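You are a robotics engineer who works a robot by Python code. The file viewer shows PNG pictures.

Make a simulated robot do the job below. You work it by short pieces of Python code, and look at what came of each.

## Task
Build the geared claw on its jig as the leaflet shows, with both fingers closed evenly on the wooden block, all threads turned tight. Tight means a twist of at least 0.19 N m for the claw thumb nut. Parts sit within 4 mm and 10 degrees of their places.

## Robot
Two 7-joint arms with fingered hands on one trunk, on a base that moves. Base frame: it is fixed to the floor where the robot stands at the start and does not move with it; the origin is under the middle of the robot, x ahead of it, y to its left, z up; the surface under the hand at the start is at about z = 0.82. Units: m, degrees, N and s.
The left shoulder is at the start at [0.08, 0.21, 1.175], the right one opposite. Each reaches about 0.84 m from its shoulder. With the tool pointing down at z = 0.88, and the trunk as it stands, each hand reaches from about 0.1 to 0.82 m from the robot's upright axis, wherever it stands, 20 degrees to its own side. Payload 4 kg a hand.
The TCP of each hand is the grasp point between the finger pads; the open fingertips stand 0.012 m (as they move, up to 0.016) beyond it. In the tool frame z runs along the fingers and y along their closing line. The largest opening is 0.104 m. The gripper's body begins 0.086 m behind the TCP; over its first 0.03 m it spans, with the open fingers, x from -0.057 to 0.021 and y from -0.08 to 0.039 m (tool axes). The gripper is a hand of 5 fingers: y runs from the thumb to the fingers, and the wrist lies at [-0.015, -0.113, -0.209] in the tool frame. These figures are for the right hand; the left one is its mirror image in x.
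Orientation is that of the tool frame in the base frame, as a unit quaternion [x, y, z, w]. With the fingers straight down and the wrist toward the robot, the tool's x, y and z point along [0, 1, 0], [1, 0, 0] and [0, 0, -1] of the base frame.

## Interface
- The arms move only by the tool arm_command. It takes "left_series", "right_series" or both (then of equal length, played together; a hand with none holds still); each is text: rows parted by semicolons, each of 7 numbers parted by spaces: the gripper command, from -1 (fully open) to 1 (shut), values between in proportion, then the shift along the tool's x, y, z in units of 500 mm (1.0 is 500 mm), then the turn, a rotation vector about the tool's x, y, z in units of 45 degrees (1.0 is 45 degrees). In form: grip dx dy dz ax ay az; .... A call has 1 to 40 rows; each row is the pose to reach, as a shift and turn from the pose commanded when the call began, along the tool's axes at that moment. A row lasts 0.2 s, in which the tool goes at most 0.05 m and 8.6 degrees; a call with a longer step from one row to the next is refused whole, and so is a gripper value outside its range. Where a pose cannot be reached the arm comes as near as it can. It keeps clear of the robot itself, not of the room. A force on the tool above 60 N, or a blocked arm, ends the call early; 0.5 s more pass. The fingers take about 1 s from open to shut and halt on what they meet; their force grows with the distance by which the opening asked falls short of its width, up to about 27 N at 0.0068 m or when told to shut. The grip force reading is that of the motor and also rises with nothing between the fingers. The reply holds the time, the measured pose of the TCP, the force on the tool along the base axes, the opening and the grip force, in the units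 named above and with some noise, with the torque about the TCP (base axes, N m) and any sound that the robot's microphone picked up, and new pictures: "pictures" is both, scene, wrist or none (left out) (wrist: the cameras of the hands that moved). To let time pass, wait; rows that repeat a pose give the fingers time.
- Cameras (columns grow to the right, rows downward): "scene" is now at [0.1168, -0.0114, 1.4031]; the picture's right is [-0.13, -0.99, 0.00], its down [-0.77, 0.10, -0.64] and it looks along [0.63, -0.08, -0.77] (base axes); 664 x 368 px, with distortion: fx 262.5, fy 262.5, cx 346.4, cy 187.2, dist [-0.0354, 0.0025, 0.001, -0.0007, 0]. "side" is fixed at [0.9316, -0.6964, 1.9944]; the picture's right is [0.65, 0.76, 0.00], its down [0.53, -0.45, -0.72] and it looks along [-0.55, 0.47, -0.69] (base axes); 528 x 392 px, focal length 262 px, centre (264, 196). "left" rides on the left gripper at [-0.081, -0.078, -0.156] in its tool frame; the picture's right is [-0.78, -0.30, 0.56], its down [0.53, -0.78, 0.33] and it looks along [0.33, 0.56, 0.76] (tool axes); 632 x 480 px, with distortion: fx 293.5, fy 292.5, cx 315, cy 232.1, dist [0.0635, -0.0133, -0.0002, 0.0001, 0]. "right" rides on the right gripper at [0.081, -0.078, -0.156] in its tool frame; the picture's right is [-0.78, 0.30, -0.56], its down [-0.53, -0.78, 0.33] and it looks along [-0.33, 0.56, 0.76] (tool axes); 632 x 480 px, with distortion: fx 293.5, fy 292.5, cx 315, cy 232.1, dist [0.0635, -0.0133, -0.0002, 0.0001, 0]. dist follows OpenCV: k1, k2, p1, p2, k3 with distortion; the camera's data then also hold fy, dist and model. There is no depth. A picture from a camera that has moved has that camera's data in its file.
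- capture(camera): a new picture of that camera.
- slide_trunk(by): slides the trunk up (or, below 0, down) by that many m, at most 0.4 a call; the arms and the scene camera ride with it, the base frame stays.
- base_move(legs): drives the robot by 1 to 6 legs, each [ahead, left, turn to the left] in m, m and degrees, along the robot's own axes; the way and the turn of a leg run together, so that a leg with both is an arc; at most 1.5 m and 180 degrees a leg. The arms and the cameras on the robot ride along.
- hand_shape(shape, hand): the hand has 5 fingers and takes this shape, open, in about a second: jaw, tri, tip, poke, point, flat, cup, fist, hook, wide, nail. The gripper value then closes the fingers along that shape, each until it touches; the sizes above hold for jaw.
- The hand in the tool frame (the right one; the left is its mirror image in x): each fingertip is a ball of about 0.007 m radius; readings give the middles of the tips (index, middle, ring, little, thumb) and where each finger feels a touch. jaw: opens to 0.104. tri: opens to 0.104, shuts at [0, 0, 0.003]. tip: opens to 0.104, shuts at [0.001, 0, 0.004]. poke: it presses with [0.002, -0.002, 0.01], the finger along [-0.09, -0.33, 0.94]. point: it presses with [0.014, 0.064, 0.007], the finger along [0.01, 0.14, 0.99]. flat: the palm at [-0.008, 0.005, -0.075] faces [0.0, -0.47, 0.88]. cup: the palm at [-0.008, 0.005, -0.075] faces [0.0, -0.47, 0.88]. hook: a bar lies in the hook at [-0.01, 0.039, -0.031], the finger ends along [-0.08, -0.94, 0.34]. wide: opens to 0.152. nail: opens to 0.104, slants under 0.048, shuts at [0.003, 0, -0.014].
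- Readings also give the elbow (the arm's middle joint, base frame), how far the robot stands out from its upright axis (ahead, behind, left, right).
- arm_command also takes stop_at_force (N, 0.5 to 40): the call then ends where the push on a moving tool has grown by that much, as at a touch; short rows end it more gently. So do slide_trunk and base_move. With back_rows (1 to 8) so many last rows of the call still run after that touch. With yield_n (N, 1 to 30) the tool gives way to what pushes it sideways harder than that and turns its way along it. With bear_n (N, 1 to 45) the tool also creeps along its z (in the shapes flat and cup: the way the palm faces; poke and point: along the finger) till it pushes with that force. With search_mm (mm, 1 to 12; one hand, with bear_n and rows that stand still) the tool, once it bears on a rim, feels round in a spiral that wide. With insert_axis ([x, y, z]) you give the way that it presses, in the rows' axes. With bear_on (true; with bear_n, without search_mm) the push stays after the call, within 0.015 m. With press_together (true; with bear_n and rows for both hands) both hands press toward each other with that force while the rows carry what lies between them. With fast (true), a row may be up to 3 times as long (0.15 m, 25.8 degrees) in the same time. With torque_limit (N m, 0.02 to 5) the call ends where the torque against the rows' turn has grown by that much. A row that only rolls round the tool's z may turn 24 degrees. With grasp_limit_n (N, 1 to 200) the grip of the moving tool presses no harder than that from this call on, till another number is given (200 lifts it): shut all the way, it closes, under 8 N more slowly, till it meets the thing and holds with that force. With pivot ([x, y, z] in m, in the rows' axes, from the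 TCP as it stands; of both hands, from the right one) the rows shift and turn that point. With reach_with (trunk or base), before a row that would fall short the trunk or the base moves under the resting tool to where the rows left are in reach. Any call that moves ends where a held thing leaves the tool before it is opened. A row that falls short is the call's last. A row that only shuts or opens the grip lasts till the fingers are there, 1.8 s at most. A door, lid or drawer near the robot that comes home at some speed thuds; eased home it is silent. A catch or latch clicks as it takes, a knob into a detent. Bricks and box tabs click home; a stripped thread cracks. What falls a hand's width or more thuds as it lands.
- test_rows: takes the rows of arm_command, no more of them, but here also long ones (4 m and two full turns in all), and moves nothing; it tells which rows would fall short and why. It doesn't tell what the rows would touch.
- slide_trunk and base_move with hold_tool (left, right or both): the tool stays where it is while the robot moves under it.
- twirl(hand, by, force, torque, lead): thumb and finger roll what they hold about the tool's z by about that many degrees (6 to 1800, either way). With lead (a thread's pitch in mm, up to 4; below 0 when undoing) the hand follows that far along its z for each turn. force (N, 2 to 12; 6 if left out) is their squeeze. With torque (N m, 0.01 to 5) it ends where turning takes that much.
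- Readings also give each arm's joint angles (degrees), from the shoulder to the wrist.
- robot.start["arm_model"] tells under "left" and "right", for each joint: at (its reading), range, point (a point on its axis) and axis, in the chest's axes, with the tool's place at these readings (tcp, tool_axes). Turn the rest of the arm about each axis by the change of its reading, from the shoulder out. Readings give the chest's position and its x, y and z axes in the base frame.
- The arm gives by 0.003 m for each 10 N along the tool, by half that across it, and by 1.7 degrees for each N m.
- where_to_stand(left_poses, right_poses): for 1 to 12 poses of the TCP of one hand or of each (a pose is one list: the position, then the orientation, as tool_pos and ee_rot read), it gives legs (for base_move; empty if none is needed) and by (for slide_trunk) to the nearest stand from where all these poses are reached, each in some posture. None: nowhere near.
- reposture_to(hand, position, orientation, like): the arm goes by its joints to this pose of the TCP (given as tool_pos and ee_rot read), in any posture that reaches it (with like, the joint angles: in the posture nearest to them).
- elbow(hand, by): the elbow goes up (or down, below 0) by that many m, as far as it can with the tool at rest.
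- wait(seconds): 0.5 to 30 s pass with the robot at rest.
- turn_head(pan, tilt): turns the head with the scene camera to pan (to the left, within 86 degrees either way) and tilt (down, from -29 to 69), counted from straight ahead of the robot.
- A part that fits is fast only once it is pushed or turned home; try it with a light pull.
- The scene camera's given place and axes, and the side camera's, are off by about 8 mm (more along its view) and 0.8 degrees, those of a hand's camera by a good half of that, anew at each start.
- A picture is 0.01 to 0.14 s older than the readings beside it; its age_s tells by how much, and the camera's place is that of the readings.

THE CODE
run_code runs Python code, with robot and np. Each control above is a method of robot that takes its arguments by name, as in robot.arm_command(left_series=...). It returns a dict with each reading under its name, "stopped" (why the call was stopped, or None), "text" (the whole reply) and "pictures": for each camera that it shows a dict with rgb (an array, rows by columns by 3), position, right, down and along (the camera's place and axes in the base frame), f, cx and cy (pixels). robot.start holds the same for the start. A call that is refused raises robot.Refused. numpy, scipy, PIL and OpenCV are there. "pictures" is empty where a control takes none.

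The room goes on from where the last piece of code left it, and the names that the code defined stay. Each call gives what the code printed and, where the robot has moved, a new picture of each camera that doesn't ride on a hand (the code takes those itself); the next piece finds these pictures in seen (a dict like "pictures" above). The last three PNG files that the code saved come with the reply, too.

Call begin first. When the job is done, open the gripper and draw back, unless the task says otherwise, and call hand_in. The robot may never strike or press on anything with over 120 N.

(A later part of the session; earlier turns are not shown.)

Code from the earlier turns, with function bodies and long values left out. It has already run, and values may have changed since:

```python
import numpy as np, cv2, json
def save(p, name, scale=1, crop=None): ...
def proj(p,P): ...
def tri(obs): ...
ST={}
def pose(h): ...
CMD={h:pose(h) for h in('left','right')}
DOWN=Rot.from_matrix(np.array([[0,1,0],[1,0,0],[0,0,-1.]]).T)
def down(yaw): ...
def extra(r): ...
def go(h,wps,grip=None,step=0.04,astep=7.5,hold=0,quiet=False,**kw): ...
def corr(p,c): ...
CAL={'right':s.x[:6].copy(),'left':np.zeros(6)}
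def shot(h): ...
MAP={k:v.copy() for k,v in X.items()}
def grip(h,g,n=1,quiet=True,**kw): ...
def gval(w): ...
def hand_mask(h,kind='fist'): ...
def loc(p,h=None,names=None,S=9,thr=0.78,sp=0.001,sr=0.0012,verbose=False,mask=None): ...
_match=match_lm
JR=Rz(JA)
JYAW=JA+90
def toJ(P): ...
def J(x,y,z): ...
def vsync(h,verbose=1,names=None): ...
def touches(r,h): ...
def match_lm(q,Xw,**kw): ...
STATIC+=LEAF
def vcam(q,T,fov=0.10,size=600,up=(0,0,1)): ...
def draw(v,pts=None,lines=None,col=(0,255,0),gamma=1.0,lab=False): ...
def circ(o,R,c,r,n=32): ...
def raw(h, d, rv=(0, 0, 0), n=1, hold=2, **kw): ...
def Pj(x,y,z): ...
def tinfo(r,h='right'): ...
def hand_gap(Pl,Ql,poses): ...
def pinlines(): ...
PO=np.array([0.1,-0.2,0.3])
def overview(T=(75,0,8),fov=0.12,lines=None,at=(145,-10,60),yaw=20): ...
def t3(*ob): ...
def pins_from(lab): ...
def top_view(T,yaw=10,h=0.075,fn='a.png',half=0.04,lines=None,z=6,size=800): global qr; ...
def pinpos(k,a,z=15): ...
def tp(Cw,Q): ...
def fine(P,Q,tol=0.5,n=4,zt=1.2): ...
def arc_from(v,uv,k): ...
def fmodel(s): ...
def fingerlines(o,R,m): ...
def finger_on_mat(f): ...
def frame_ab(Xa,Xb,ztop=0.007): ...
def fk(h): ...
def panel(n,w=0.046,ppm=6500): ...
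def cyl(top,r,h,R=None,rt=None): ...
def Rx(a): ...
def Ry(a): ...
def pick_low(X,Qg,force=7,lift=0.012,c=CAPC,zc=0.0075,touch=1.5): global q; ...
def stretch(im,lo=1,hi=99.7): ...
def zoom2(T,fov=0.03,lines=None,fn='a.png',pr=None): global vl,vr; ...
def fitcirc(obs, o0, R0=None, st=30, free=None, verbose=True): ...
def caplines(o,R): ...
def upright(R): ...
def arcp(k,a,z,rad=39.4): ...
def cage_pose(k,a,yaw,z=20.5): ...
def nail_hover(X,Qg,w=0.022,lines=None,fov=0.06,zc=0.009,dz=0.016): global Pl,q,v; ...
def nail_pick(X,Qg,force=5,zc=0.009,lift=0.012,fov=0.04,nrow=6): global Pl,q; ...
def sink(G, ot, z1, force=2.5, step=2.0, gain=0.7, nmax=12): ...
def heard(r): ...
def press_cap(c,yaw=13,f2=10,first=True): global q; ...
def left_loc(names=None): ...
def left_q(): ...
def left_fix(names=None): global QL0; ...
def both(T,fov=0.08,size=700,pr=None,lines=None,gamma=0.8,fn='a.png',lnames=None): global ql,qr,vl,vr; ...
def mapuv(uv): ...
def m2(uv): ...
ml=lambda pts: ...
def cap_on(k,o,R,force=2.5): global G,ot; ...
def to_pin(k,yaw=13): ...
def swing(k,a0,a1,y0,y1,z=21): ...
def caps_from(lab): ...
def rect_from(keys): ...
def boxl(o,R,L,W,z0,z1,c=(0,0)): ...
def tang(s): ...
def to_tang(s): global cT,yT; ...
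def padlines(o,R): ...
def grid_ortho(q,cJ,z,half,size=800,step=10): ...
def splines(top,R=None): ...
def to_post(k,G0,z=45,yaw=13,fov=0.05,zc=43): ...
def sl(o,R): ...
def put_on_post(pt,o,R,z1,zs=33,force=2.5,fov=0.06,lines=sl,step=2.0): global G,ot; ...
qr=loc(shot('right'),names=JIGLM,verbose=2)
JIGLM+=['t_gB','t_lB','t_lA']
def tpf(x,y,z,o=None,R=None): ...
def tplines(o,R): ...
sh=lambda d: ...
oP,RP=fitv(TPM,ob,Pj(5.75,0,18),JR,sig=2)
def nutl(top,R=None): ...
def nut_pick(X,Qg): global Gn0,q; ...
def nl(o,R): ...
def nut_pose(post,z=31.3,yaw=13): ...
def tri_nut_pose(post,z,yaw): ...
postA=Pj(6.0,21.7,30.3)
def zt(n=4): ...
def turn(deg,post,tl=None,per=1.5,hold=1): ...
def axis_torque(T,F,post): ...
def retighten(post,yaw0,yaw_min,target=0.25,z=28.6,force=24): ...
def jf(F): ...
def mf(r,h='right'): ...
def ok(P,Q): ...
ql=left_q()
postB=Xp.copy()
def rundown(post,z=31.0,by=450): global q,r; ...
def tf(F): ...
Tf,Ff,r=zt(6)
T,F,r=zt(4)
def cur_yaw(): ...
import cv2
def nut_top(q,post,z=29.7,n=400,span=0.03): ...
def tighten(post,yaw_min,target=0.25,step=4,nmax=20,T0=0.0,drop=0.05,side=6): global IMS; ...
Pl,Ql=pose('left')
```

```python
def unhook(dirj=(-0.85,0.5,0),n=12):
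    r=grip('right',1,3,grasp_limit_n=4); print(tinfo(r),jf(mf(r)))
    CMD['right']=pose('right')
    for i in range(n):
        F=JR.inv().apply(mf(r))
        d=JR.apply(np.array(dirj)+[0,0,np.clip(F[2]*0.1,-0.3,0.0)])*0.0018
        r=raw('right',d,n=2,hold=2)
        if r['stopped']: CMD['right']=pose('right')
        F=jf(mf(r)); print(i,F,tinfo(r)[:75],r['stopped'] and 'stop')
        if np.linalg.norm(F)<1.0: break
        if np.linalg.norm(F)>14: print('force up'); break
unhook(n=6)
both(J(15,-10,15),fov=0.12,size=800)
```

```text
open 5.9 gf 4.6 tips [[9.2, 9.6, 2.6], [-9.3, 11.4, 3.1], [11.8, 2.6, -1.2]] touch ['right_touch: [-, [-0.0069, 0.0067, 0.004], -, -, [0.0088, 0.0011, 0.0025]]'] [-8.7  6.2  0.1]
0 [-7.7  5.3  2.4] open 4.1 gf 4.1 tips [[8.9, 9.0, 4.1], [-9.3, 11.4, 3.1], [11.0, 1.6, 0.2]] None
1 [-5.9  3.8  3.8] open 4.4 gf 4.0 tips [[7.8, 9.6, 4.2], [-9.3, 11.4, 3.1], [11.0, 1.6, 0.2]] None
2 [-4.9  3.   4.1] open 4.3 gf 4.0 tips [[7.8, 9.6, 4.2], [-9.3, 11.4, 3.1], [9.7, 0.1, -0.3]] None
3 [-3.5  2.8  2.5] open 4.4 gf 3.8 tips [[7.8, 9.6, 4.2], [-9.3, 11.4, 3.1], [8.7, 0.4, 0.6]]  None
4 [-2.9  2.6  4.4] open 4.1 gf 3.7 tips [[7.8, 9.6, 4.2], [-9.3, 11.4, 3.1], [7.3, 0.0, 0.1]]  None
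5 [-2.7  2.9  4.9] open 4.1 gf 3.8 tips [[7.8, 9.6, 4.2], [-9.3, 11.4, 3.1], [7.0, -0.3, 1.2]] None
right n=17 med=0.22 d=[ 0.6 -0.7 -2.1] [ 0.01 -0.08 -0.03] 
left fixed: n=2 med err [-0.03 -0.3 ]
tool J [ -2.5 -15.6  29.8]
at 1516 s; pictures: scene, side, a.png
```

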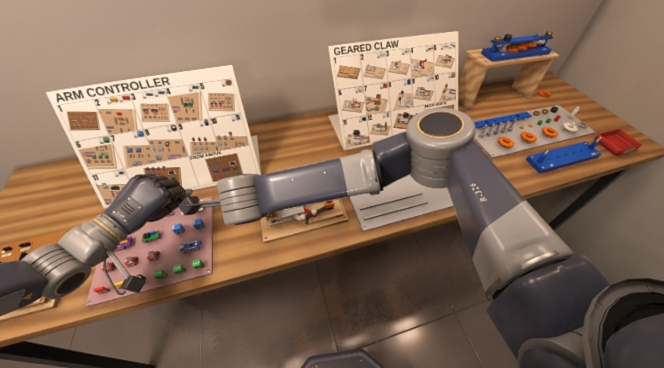

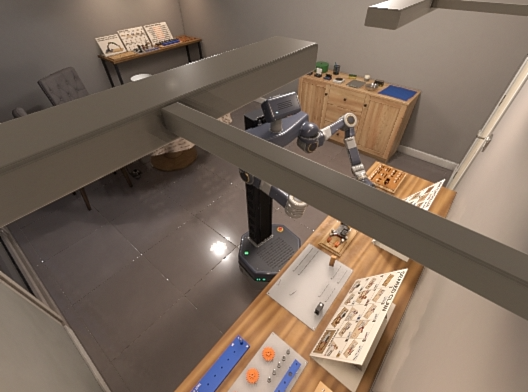

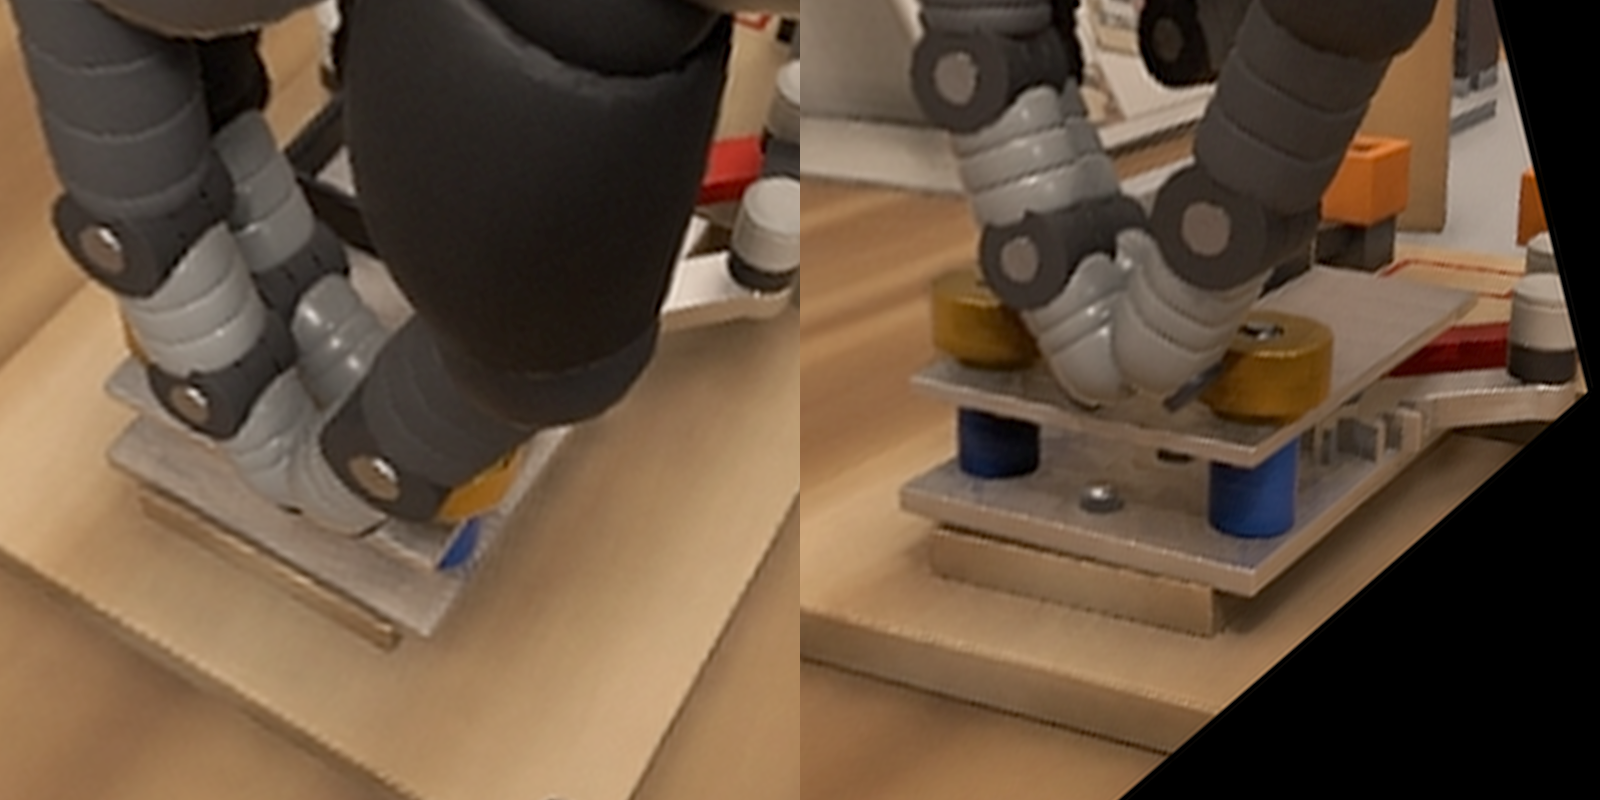

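```python
for i in range(10):
    F=JR.inv().apply(mf(r)); 
    d=JR.apply([-0.85,0.35,0.3])*0.002
    r=raw('right',d,n=2,hold=2)
    if r['stopped']: CMD['right']=pose('right')
    F=jf(mf(r)); print(i,F,tinfo(r),r['stopped'] and 'stop')
    if np.linalg.norm(F)<0.9: break
    if np.linalg.norm(F)>10: print('force up'); break
both(J(15,-10,15),fov=0.12,size=800)
```

```text
0 [-1.4  3.5  2.5] open 4.0 gf 4.2 tips [[7.8, 9.6, 4.2], [-9.3, 11.4, 3.1], [7.0, -0.3, 1.2]] touch ['right_touch: [-, [-0.007, 0.0282, 0.0017], -, -, [0.0016, -0.0023, 0.0034]]'] None
1 [-1.1  2.7  1.8] open 4.0 gf 4.2 tips [[7.8, 9.6, 4.2], [-8.9, 10.4, 3.0], [4.0, 1.1, 1.2]] touch ['right_touch: [-, [-0.0079, 0.029, 0.0016], -, -, [-0.0003, -0.002, 0.0043]]'] None
2 [-0.8  2.3  1.3] open 2.6 gf 3.8 tips [[8.4, 8.5, 3.4], [-8.9, 10.4, 3.0], [3.2, -0.2, 0.8]] touch ['right_touch: [-, [-0.0101, 0.005, 0.0038], -, -, [-0.0008, -0.0018, 0.0024]]'] None
3 [ 0.2  2.  -0.1] open 2.0 gf 4.4 tips [[8.3, 5.9, 3.4], [-9.1, 9.5, 3.5], [2.2, -1.5, 0.6]] touch ['right_touch: [-, [-0.0101, 0.0037, 0.0031], -, -, -]'] None
4 [ 0.2  0.5 -0.6] open 0.9 gf 3.6 tips [[8.3, 5.9, 3.4], [-8.7, 9.1, 4.1], [2.0, -2.8, 2.0]] touch ['right_touch: [-, [-0.0117, 0.0043, 0.0041], -, -, -]'] stop
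right n=14 med=0.33 d=[ 0.5  0.  -0.5] [ 0.01 -0.07  0.02] 
left fixed: n=2 med err [-0.04 -0.16]
tool J [-10.9 -14.   30.5]
at 1522 s; pictures: scene, side, a.png
```

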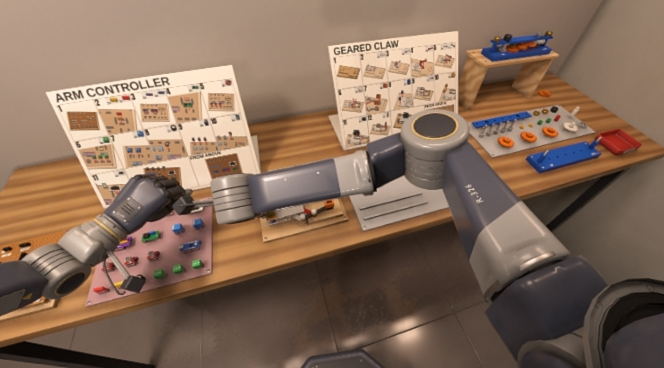

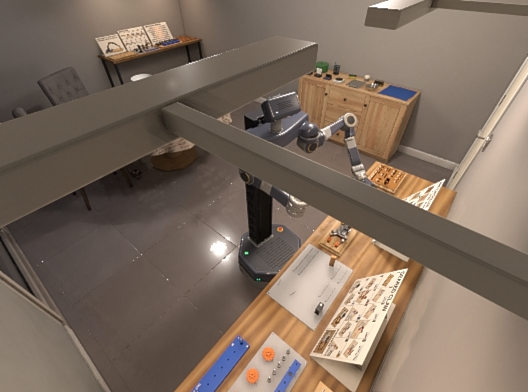

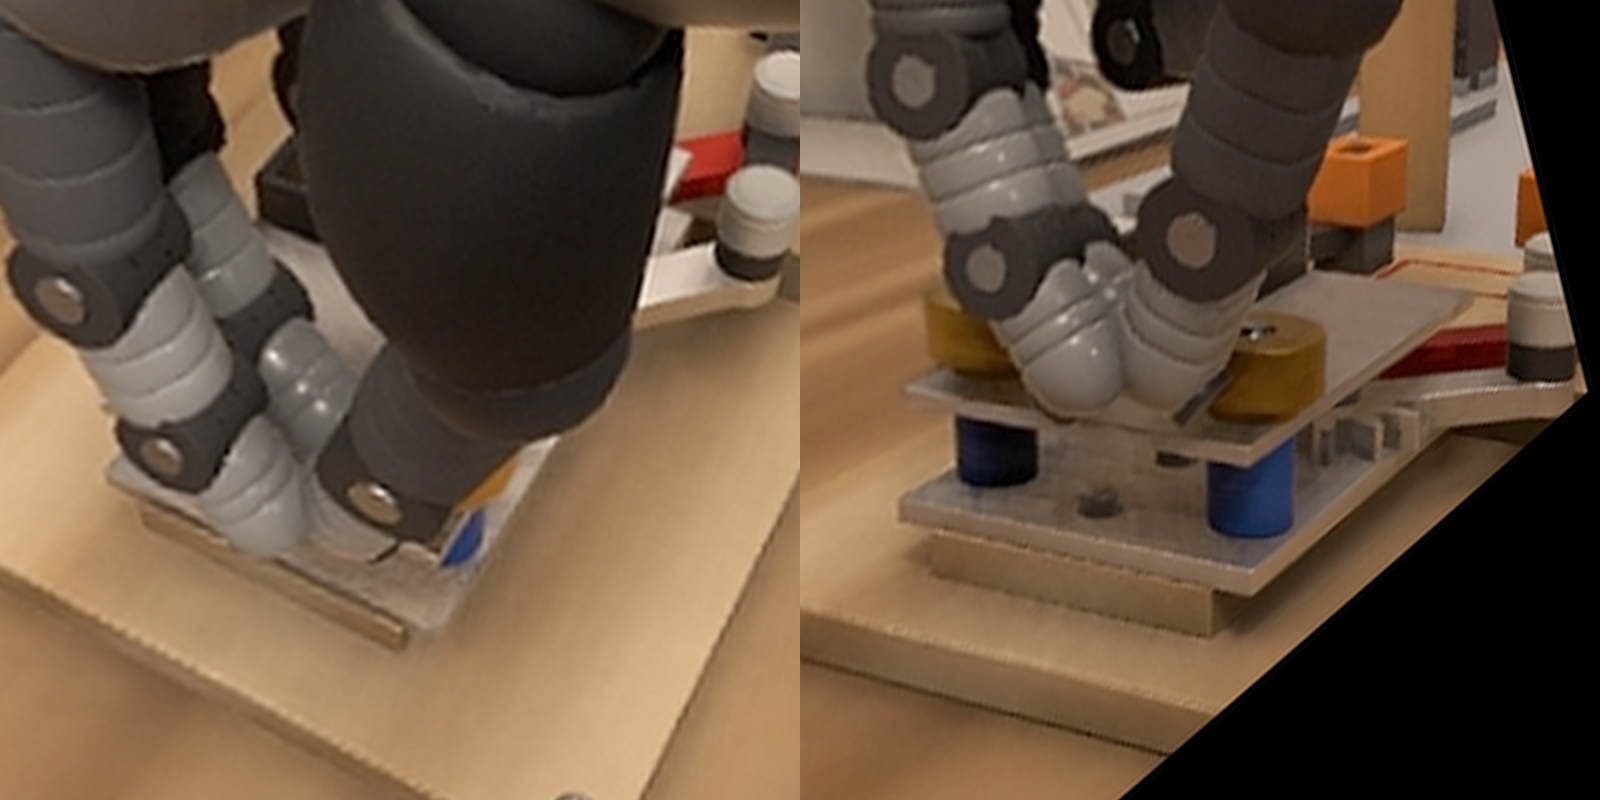

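```python
CMD['right']=pose('right')
r=raw('right',JR.apply([-0.002,0.002,0.005]),n=3,hold=2); print(jf(mf(r)),tinfo(r),r['stopped'])
CMD['right']=pose('right')
r=raw('right',np.array([0,0,0.028]),n=7,hold=1); print(jf(mf(r)),tinfo(r),r['stopped'])
CMD['right']=pose('right')
r=grip('right',gval(0.028),3,grasp_limit_n=200); print(tinfo(r))
overview(T=(80,0,12),fov=0.2,lines=tplines(oP,RP),at=(145,-10,70),yaw=20)
i1=draw(vcam(qr,J(40,0,12),0.13,800),None,tplines(oP,RP),gamma=0.8); i2=draw(vcam(ql,J(6,0,12),0.08,800),None,None,gamma=0.8)
save(np.hstack([i1,i2]),'b.png')
```

```text
[ 0.1  0.5 -0. ] open 1.8 gf 4.2 tips [[8.3, 5.9, 3.4], [-8.1, 8.0, 3.3], [1.1, -1.6, 0.4]] touch [] None
[-1.1  0.9 -0.4] open 1.8 gf 4.0 tips [[8.3, 5.9, 3.4], [-8.1, 8.0, 3.3], [1.1, -1.6, 0.4]] touch [] None
open 26.8 gf 0.0 tips [[9.4, 20.8, 4.4], [-8.3, 20.9, 4.1], [-0.4, -21.7, 2.6]] touch []
right n=8 med=0.23 d=[ 0.1  0.2 -1.7] [ 0.   -0.04  0.06] 
left fixed: n=14 med err [-0.31 -0.46]
tool J [144.2  -9.2  69.3]
at 1528 s; pictures: scene, side, a.png, b.png
```

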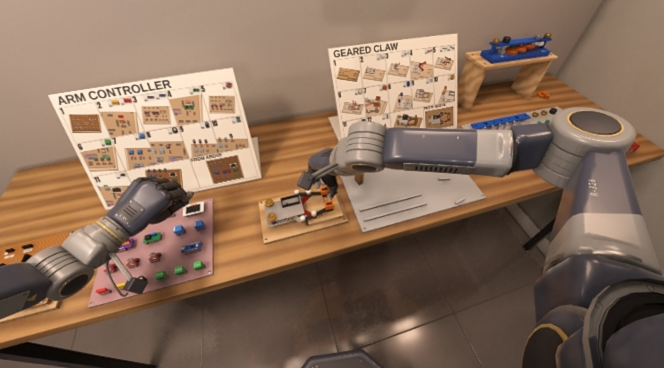

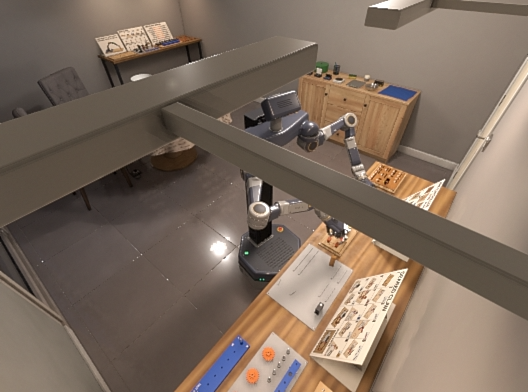

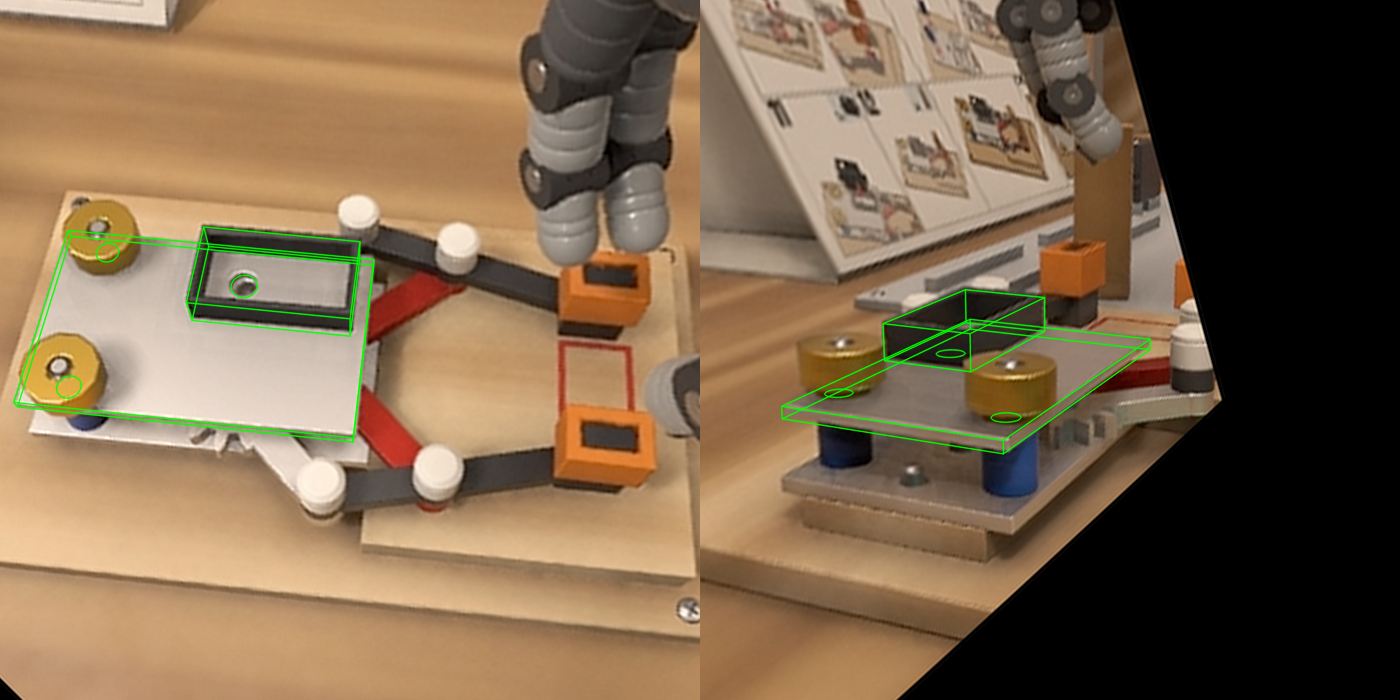

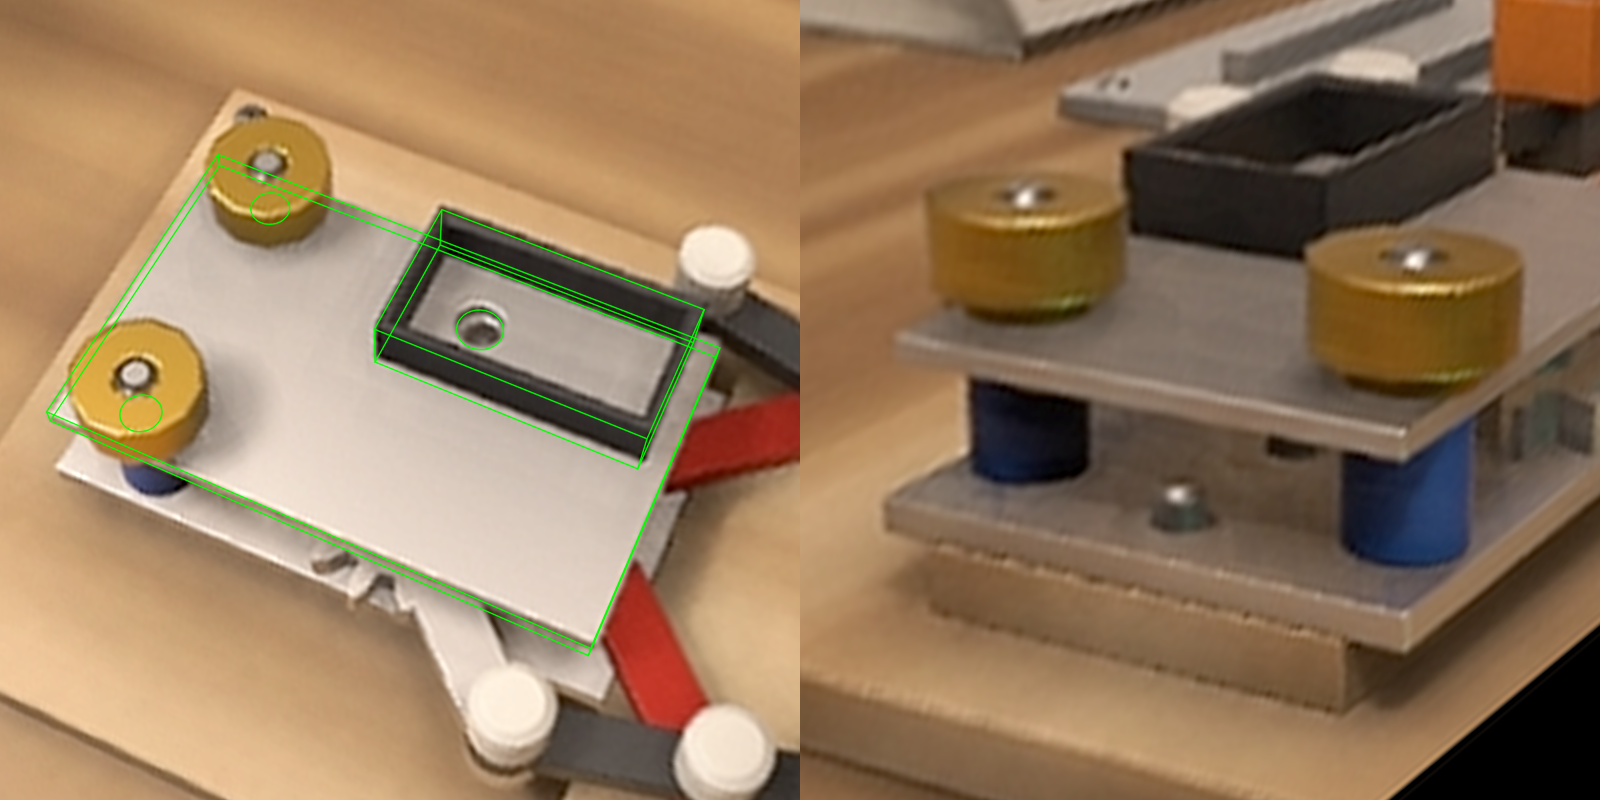

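```python
TN2=np.array([0.0007,0.0013,0])
def tnp(post,z,yaw):
    Q=down(JYAW+yaw); return np.r_[post[:2],Pj(0,0,z)[2]]-Q.apply(TN2),Q
def tch(r):
    t=touches(r,'right')
    if not t: return [None]*5
    return [None if a is None else np.round(np.array(a)*1000,1).tolist() for a in eval(t[0].split(': ')[1].replace('-,','None,').replace('-]','None]'))]
P,Q=tnp(postA,60,45)
go('right',[(P,Q)],hold=2,quiet=True,step=0.02,astep=5)
q=vsync('right',names=JIGLM)
grip('right',gval(0.026),2)
P,Q=tnp(postA,34,45)
go('right',[(P,Q)],hold=2,quiet=True,step=0.004,astep=5)
q=fine(P,Q,tol=0.5,n=4,zt=0.8)
print(tinfo(ST))
both(postA,0.08)
Xa,e=tri([(qr,proj(qr,postA)),(ql,proj(ql,postA))])
zoom2(postA,0.05,[circ(postA,JR,(0,0,0),2.6)]+nl(np.r_[postA[:2],Pj(0,0,17.7)[2]],JR),fn='b.png')
```

```text
right n=3 med=0.14 d=[-1.4  0.  -0.8] [-0.    0.03 -0.01] 
  fine [-0.1  0.1 -0.3] 2
open 25.8 gf 0.1 tips [[9.8, 20.9, 3.6], [-7.9, 20.5, 3.8], [-0.1, -21.1, 2.2]] touch []
right n=3 med=0.29 d=[ 1.3  1.8 -8.7] [ 0.03  0.   -0.08] 
left fixed: n=4 med err [-0.15 -0.08]
tool J [ 7.4 21.2 34. ]
at 1534 s; pictures: scene, side, a.png, b.png
```

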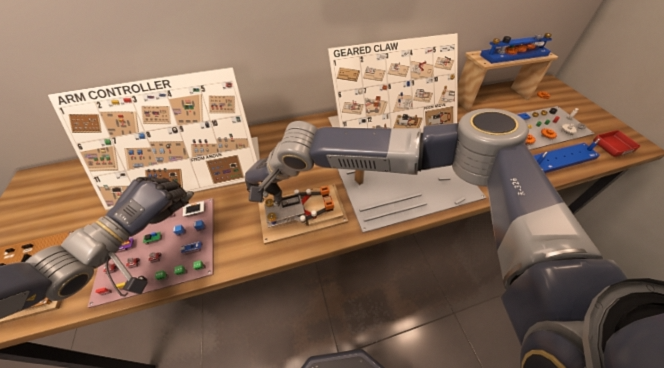

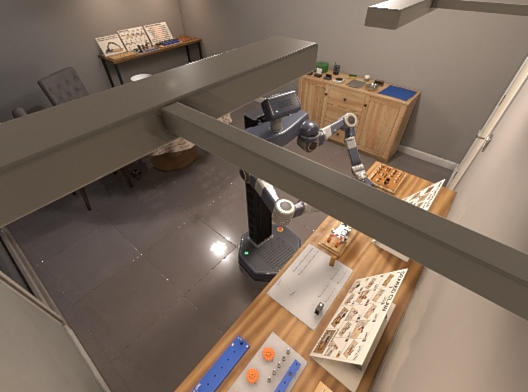

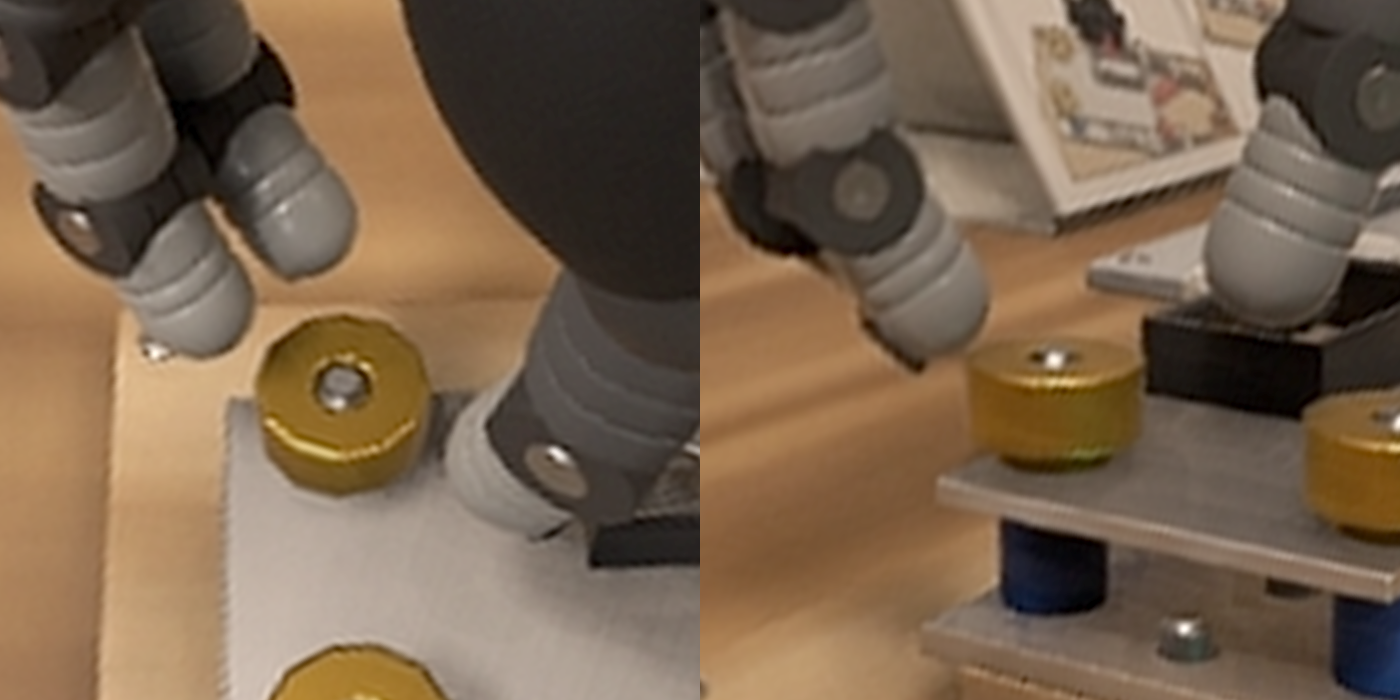

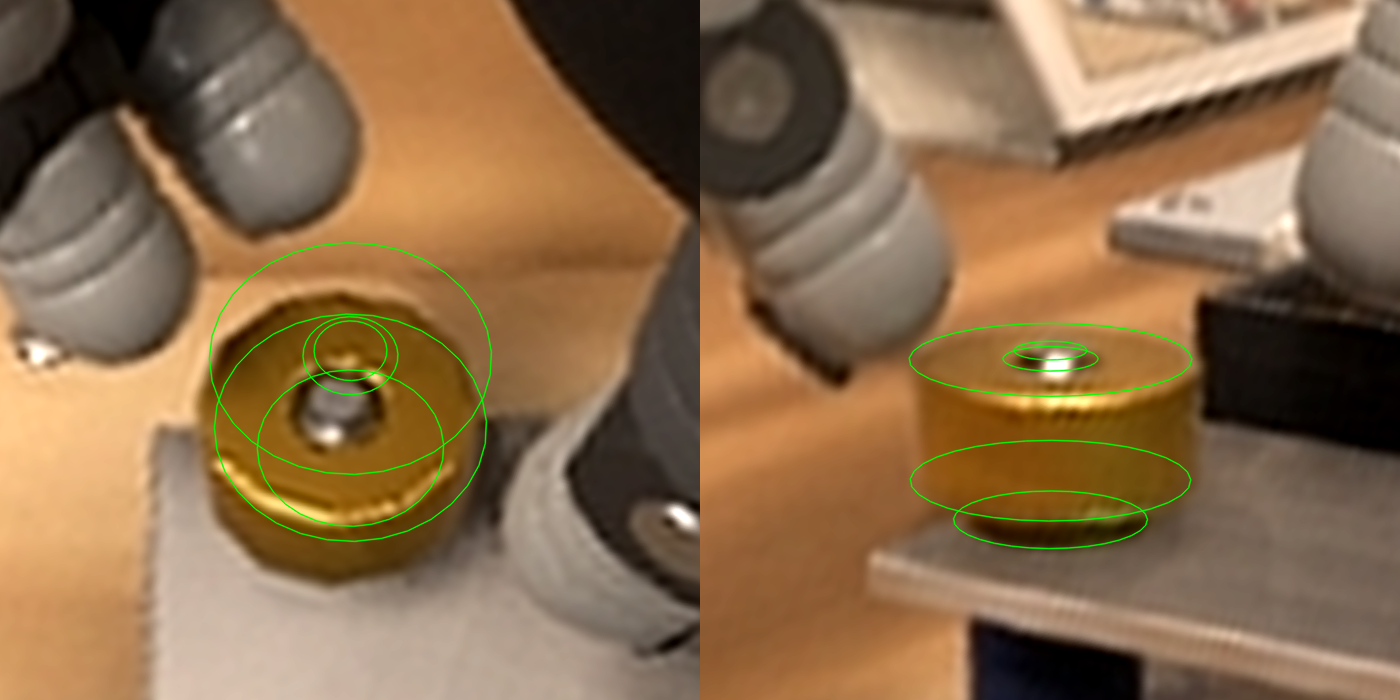

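```python
print(JIGLM)
q=loc(shot('right'),names=JIGLM,verbose=2)
print(np.round(toJ(pose('right')[0])-PO,1))
im=q['rgb'].copy()
qq=corr(shot('right'),CAL['right'])
for n in JIGLM:
    u=proj(qq,MAP[n])
    if 0<u[0]<632 and 0<u[1]<480: cv2.circle(im,(int(u[0]),int(u[1])),5,(0,255,0),1); cv2.putText(im,n,(int(u[0])+5,int(u[1])),0,0.35,(255,255,0),1)
save(cv2.resize(im,None,fx=2,fy=2,interpolation=cv2.INTER_CUBIC),'a.png')
```

```text
['jFL', 'jNL', 'jNR', 'jFR', 'pl0', 'pl1', 'pl3', 'rr0', 'rr1', 'rr2', 'rr3', 'jcFL', 'jcNL', 'pe0', 'mFL', 'mNL', 'rB0', 'rB3', 'L0', 'L1', 'L2', 'L3', 'L4', 'L5', 'L6', 'L7', 'L8', 'L9', 'L10', 'L11', 'L12', 'L13', 'L14', 'L15', 'L16', 'L17', 'L18', 'L19', 'L20', 'L21']
right n=3 med=0.30 d=[ 1.3  1.8 -8.7] [ 0.03  0.   -0.08] {'jNL': 0.2, 'pl0': 0.4, 'jcNL': 0.3}
[ 8.6 21.1 43.5]
at 1534 s; pictures: a.png
```

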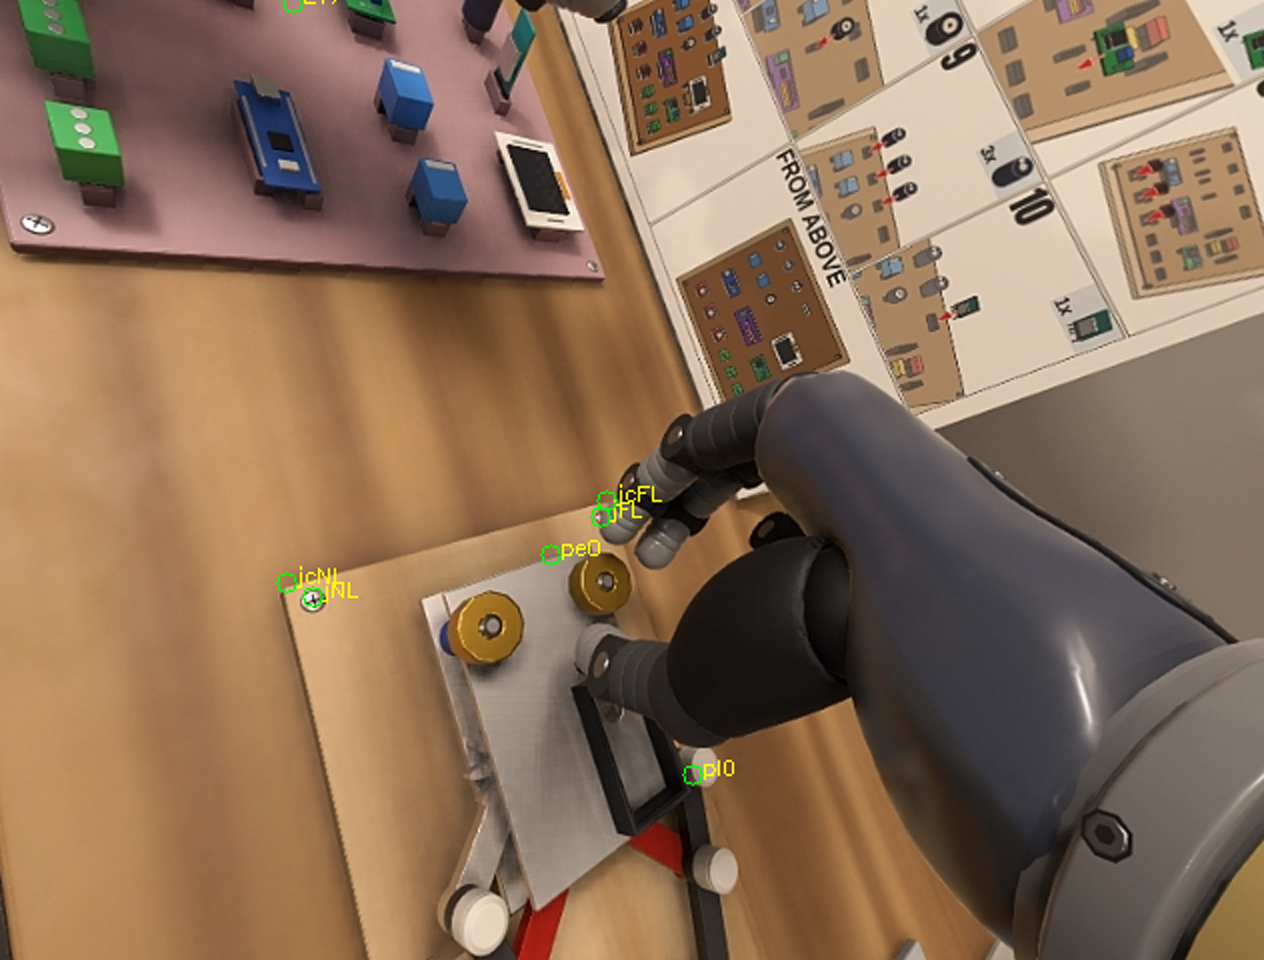

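```python
for n in ('pl0','pe0','rB0','rB3'):
    if n in JIGLM: JIGLM.remove(n)
    if n in STATIC: STATIC.remove(n)
CMD['right']=pose('right')
r=raw('right',np.array([0,0,0.015]),n=2,hold=0); CMD['right']=pose('right')
go('right',[(Pj(50,10,70),down(JYAW+5))],hold=3,quiet=True,step=0.02,astep=5)
qa=loc(shot('right'),names=JIGLM,verbose=2)
va=vcam(qa,J(20,0,22),0.1,1000); save(draw(va,None,[circ(p_,JR,(0,0,0),2.6) for p_ in(postA,postB)]+tplines(oP,RP),gamma=0.8),'a.png')
```

```text
right n=9 med=0.19 d=[ 0.2  0.1 -1.1] [ 0.06 -0.07 -0.02] {'jFL': 0.1, 'jNL': 0.2, 'jNR': 0.2, 'pl3': 0.3, 'jcFL': 0.1, 'jcNL': 0.2, 'L15': 0.2, 'L18': 0.0, 'L21': 0.3}
at 1538 s; pictures: scene, side, a.png
```

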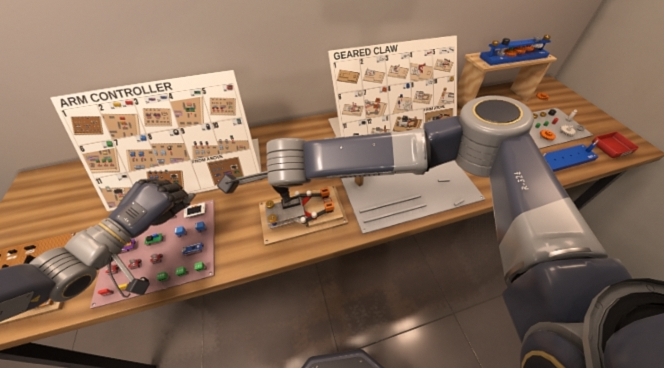

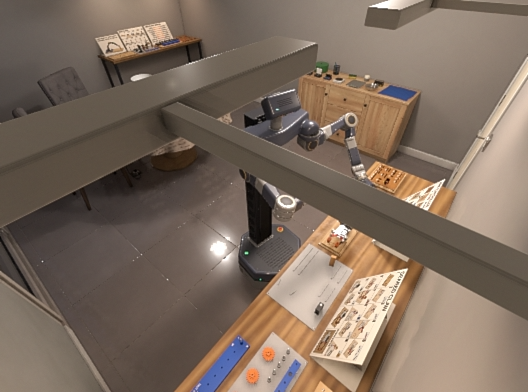

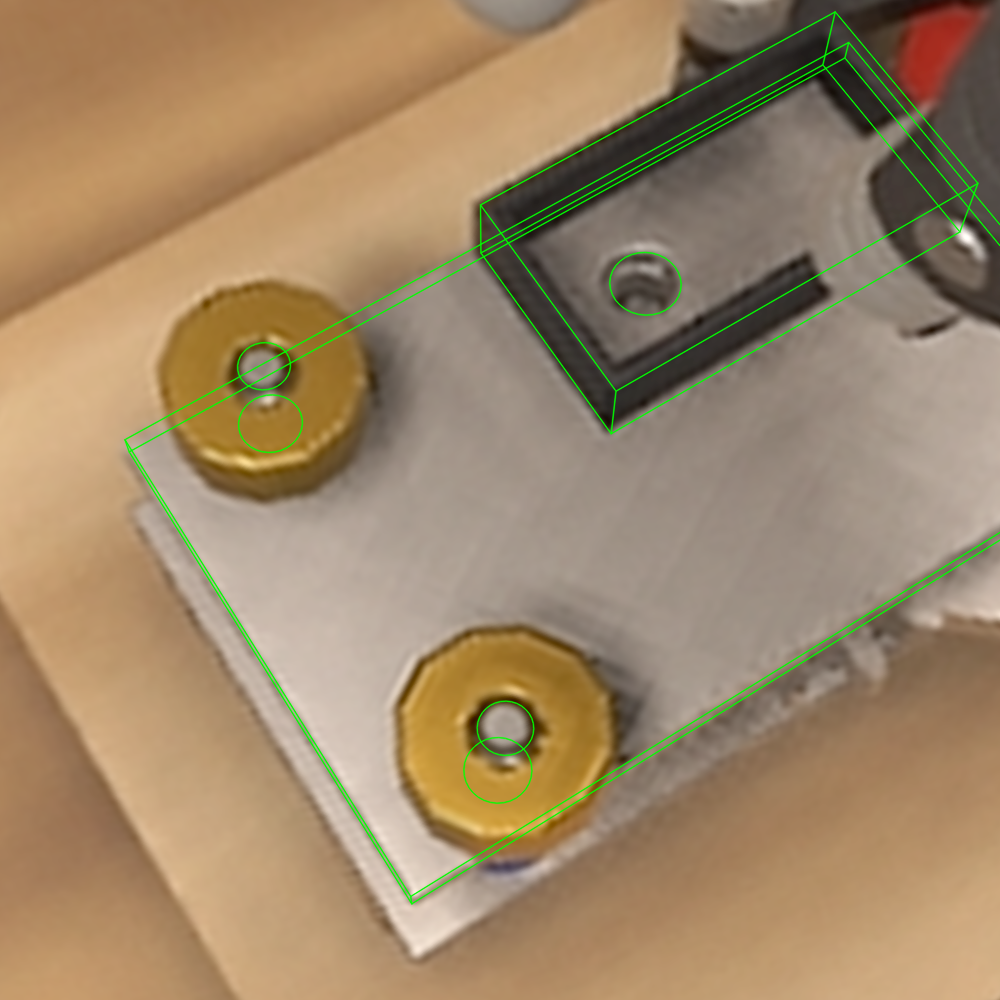

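```python
KF2=[]
def add_kf2(q,kind='open'):
    q=dict(q); q['mask']=hand_mask('right',kind); KF2.append(q)
MAP['nA']=np.r_[postA[:2],Pj(0,0,29.9)[2]]; MAP['nB']=np.r_[postB[:2],Pj(0,0,29.9)[2]]
MAP['tNR']=oP+RP.apply(np.array([32.4+46,0.2-28.25,-0.3])*1e-3); MAP['tNL']=oP+RP.apply(np.array([32.4-46,0.2-28.25,-0.3])*1e-3)
NEWLM=['nA','nB','tNR','tNL']
_ml_old=match_lm
def match_lm(q,Xw,**kw):
    if any(Xw is MAP[n] for n in NEWLM):
        if q.get('hand')=='left': return None
        return _match(q,Xw,kfs=KF2,**kw)
    return _ml_old(q,Xw,**kw)
qa_=dict(qa); qa_['mask']=np.ones((480,632),np.uint8); KF2.append(qa_)
JIGLM+=NEWLM
go('right',[(Pj(100,-10,70),down(JYAW+20))],hold=3,quiet=True,step=0.02,astep=5)
qb=loc(shot('right'),names=JIGLM,verbose=2); qb_=dict(qb); qb_['mask']=np.ones((480,632),np.uint8); KF2.insert(0,qb_)
vb=vcam(qb,J(40,0,22),0.12,700); i1=draw(vb,[MAP[n] for n in NEWLM],None,gamma=0.8)
P,Q=tnp(postA,55,40)
go('right',[(P,Q)],hold=2,quiet=True,step=0.02,astep=5)
q=vsync('right',names=JIGLM,verbose=2)
P,Q=tnp(postA,38,40)
go('right',[(P,Q)],hold=2,quiet=True,step=0.004,astep=5)
q=vsync('right',names=JIGLM,verbose=2); print(np.round(toJ(CMD['right'][0])-PO,1))
save(np.hstack([i1,draw(vcam(q,postA,0.06,700),None,nl(np.r_[postA[:2],Pj(0,0,17.7)[2]],JR),gamma=0.8)]),'a.png')
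```

```text
right n=7 med=0.19 d=[ 0.4  0.3 -0.9] [ 0.01  0.   -0.05] {'jNL': 0.0, 'jNR': 0.3, 'pl3': 0.2, 'jcFL': 0.2, 'jcNL': 0.1, 'nA': 0.2, 'nB': 0.2}
Traceback (most recent call last):
  File "code247", line 18, in <module>
    vb=vcam(qb,J(40,0,22),0.12,700); i1=draw(vb,[MAP[n] for n in NEWLM],None,gamma=0.8)
                                        ~~~~^^^^^^^^^^^^^^^^^^^^^^^^^^^^^^^^^^^^^^^^^^^
  File "code36", line 17, in draw
    for k,Pw in (pts or {}).items():
                ^^^^^^^^^^^^^^^^^
AttributeError: 'list' object has no attribute 'items'
at 1539 s; pictures: scene, side
```

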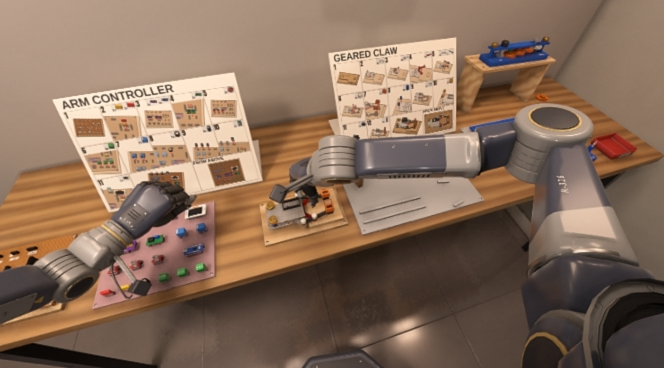

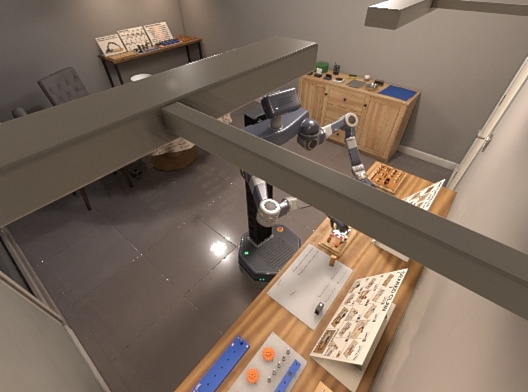

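```python
print(ST['chest position'],ST['chest axes'],ST['robot x, y, heading'])
vb=vcam(qb,J(40,0,22),0.12,700); i1=draw(vb,{n:MAP[n] for n in NEWLM},None,gamma=0.8)
P,Q=tnp(postA,55,40)
go('right',[(P,Q)],hold=2,quiet=True,step=0.02,astep=5)
q=vsync('right',names=JIGLM,verbose=2)
P,Q=tnp(postA,38,40)
go('right',[(P,Q)],hold=2,quiet=True,step=0.004,astep=5)
q=vsync('right',names=JIGLM,verbose=2); print(np.round(toJ(CMD['right'][0])-PO,1))
save(np.hstack([i1,draw(vcam(q,postA,0.06,700),None,nl(np.r_[postA[:2],Pj(0,0,17.7)[2]],JR),gamma=0.8)]),'a.png')
```

```text
[0.003, 0.1456, 1.1885] [[1.0, 0.0013, -0.0026], [-0.0013, 1.0, -0.0012], [0.0026, 0.0012, 1.0]] [0.0006, 0.1465, -0.4]
right n=8 med=0.23 d=[ 0.3  1.2 -1. ] [ 0.    0.01 -0.01] {'jFL': 1.2, 'jNL': 0.1, 'jcFL': 0.1, 'jcNL': 0.1, 'mFL': 0.2, 'nA': 0.3, 'nB': 0.4, 'tNR': 0.8}
right n=7 med=0.22 d=[-0.7  0.8  0.1] [-0.01  0.01 -0.01] {'jNL': 0.2, 'jcFL': 0.2, 'jcNL': 0.1, 'mFL': 0.2, 'nA': 0.4, 'nB': 0.4, 'tNR': 0.8}
[ 7.4 21.8 38.4]
at 1542 s; pictures: scene, side, a.png
```

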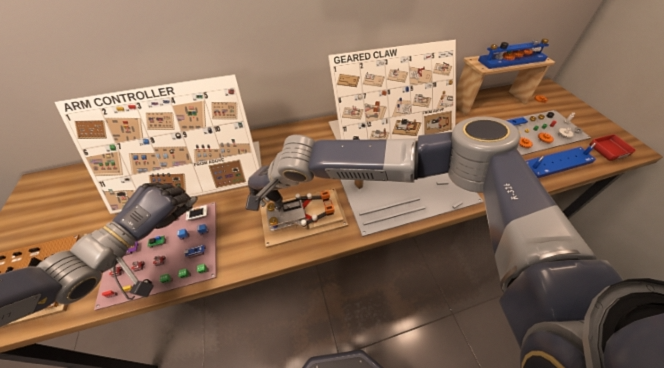

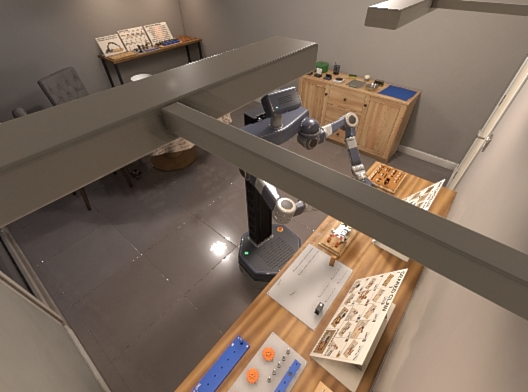

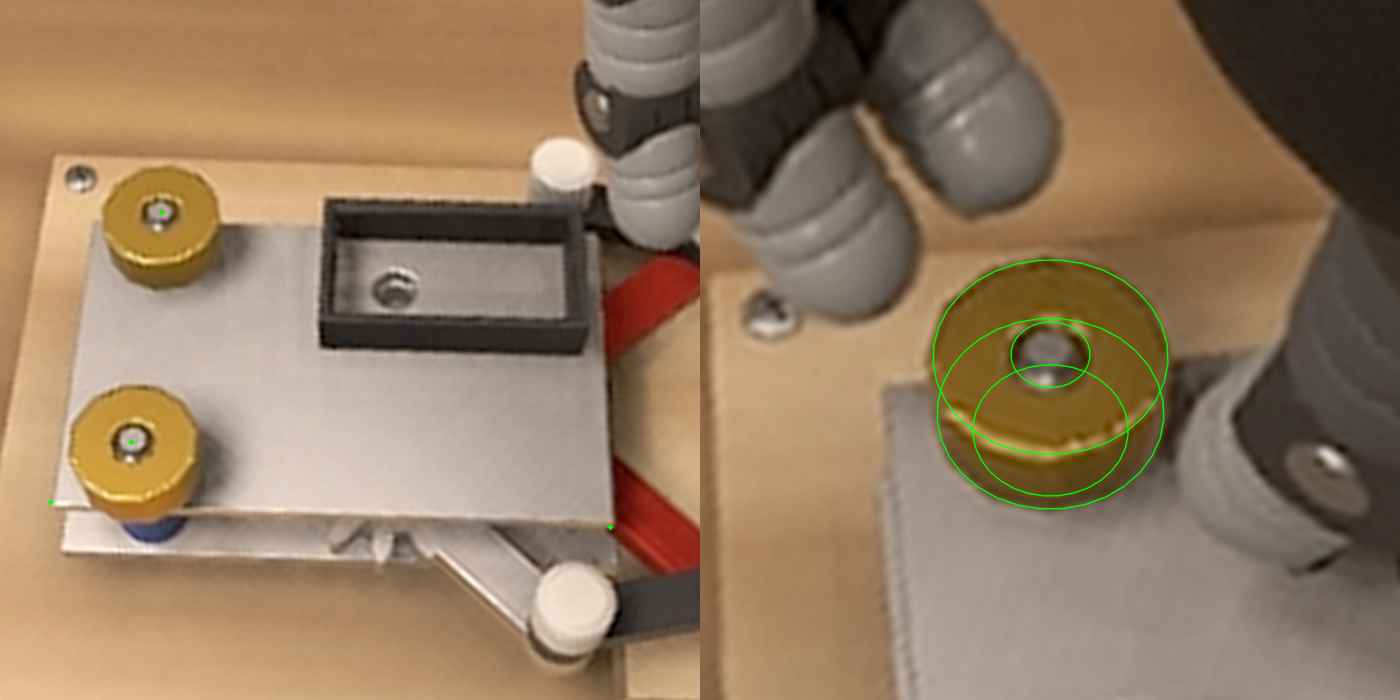

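```python
P,Q=tnp(postA,33,40)
q=fine(P,Q,tol=0.5,n=4,zt=0.8)
Tf,Ff,r=zt(8); print('free',np.round(Tf,3),tf(Ff))
for i in range(5):
    z=(toJ(CMD['right'][0])-PO)[2]
    if z<29.3: break
    r=raw('right',np.array([0,0,-min(0.0013,(z-28.8)*1e-3)]),n=2,hold=2)
    q=vsync('right',names=JIGLM,verbose=0); print(np.round(toJ(CMD['right'][0])-PO,1),np.round(Q.inv().apply(postA-CMD['right'][0])[:2]*1000,1),tf(mf(r)),tch(r))
    if tch(r)[4] is not None: break
both(postA,0.07)
```

```text
fine [-0.4 -0.2  0.2] 4
free [0.008 0.004 0.008] [ 0.1 -0.2 -0.2]
[ 6.4 21.8 32.2] [0.4 0.1] [0.5 0.1 0.3] [None, None, None, None, None]
[ 6.6 21.9 30.4] [0.5 0.2] [ 0.2  0.1 -0.1] [None, None, None, None, None]
[ 7.6 21.5 29. ] [1.1 1.1] [-0.1 -0.1 -0.1] [None, None, None, None, None]
right n=6 med=0.34 d=[-1.1  0.7 -0.9] [-0.01  0.03  0.08] 
left fixed: n=5 med err [-0.15 -0.1 ]
tool J [ 7.7 21.3 29.3]
at 1550 s; pictures: scene, side, a.png
```

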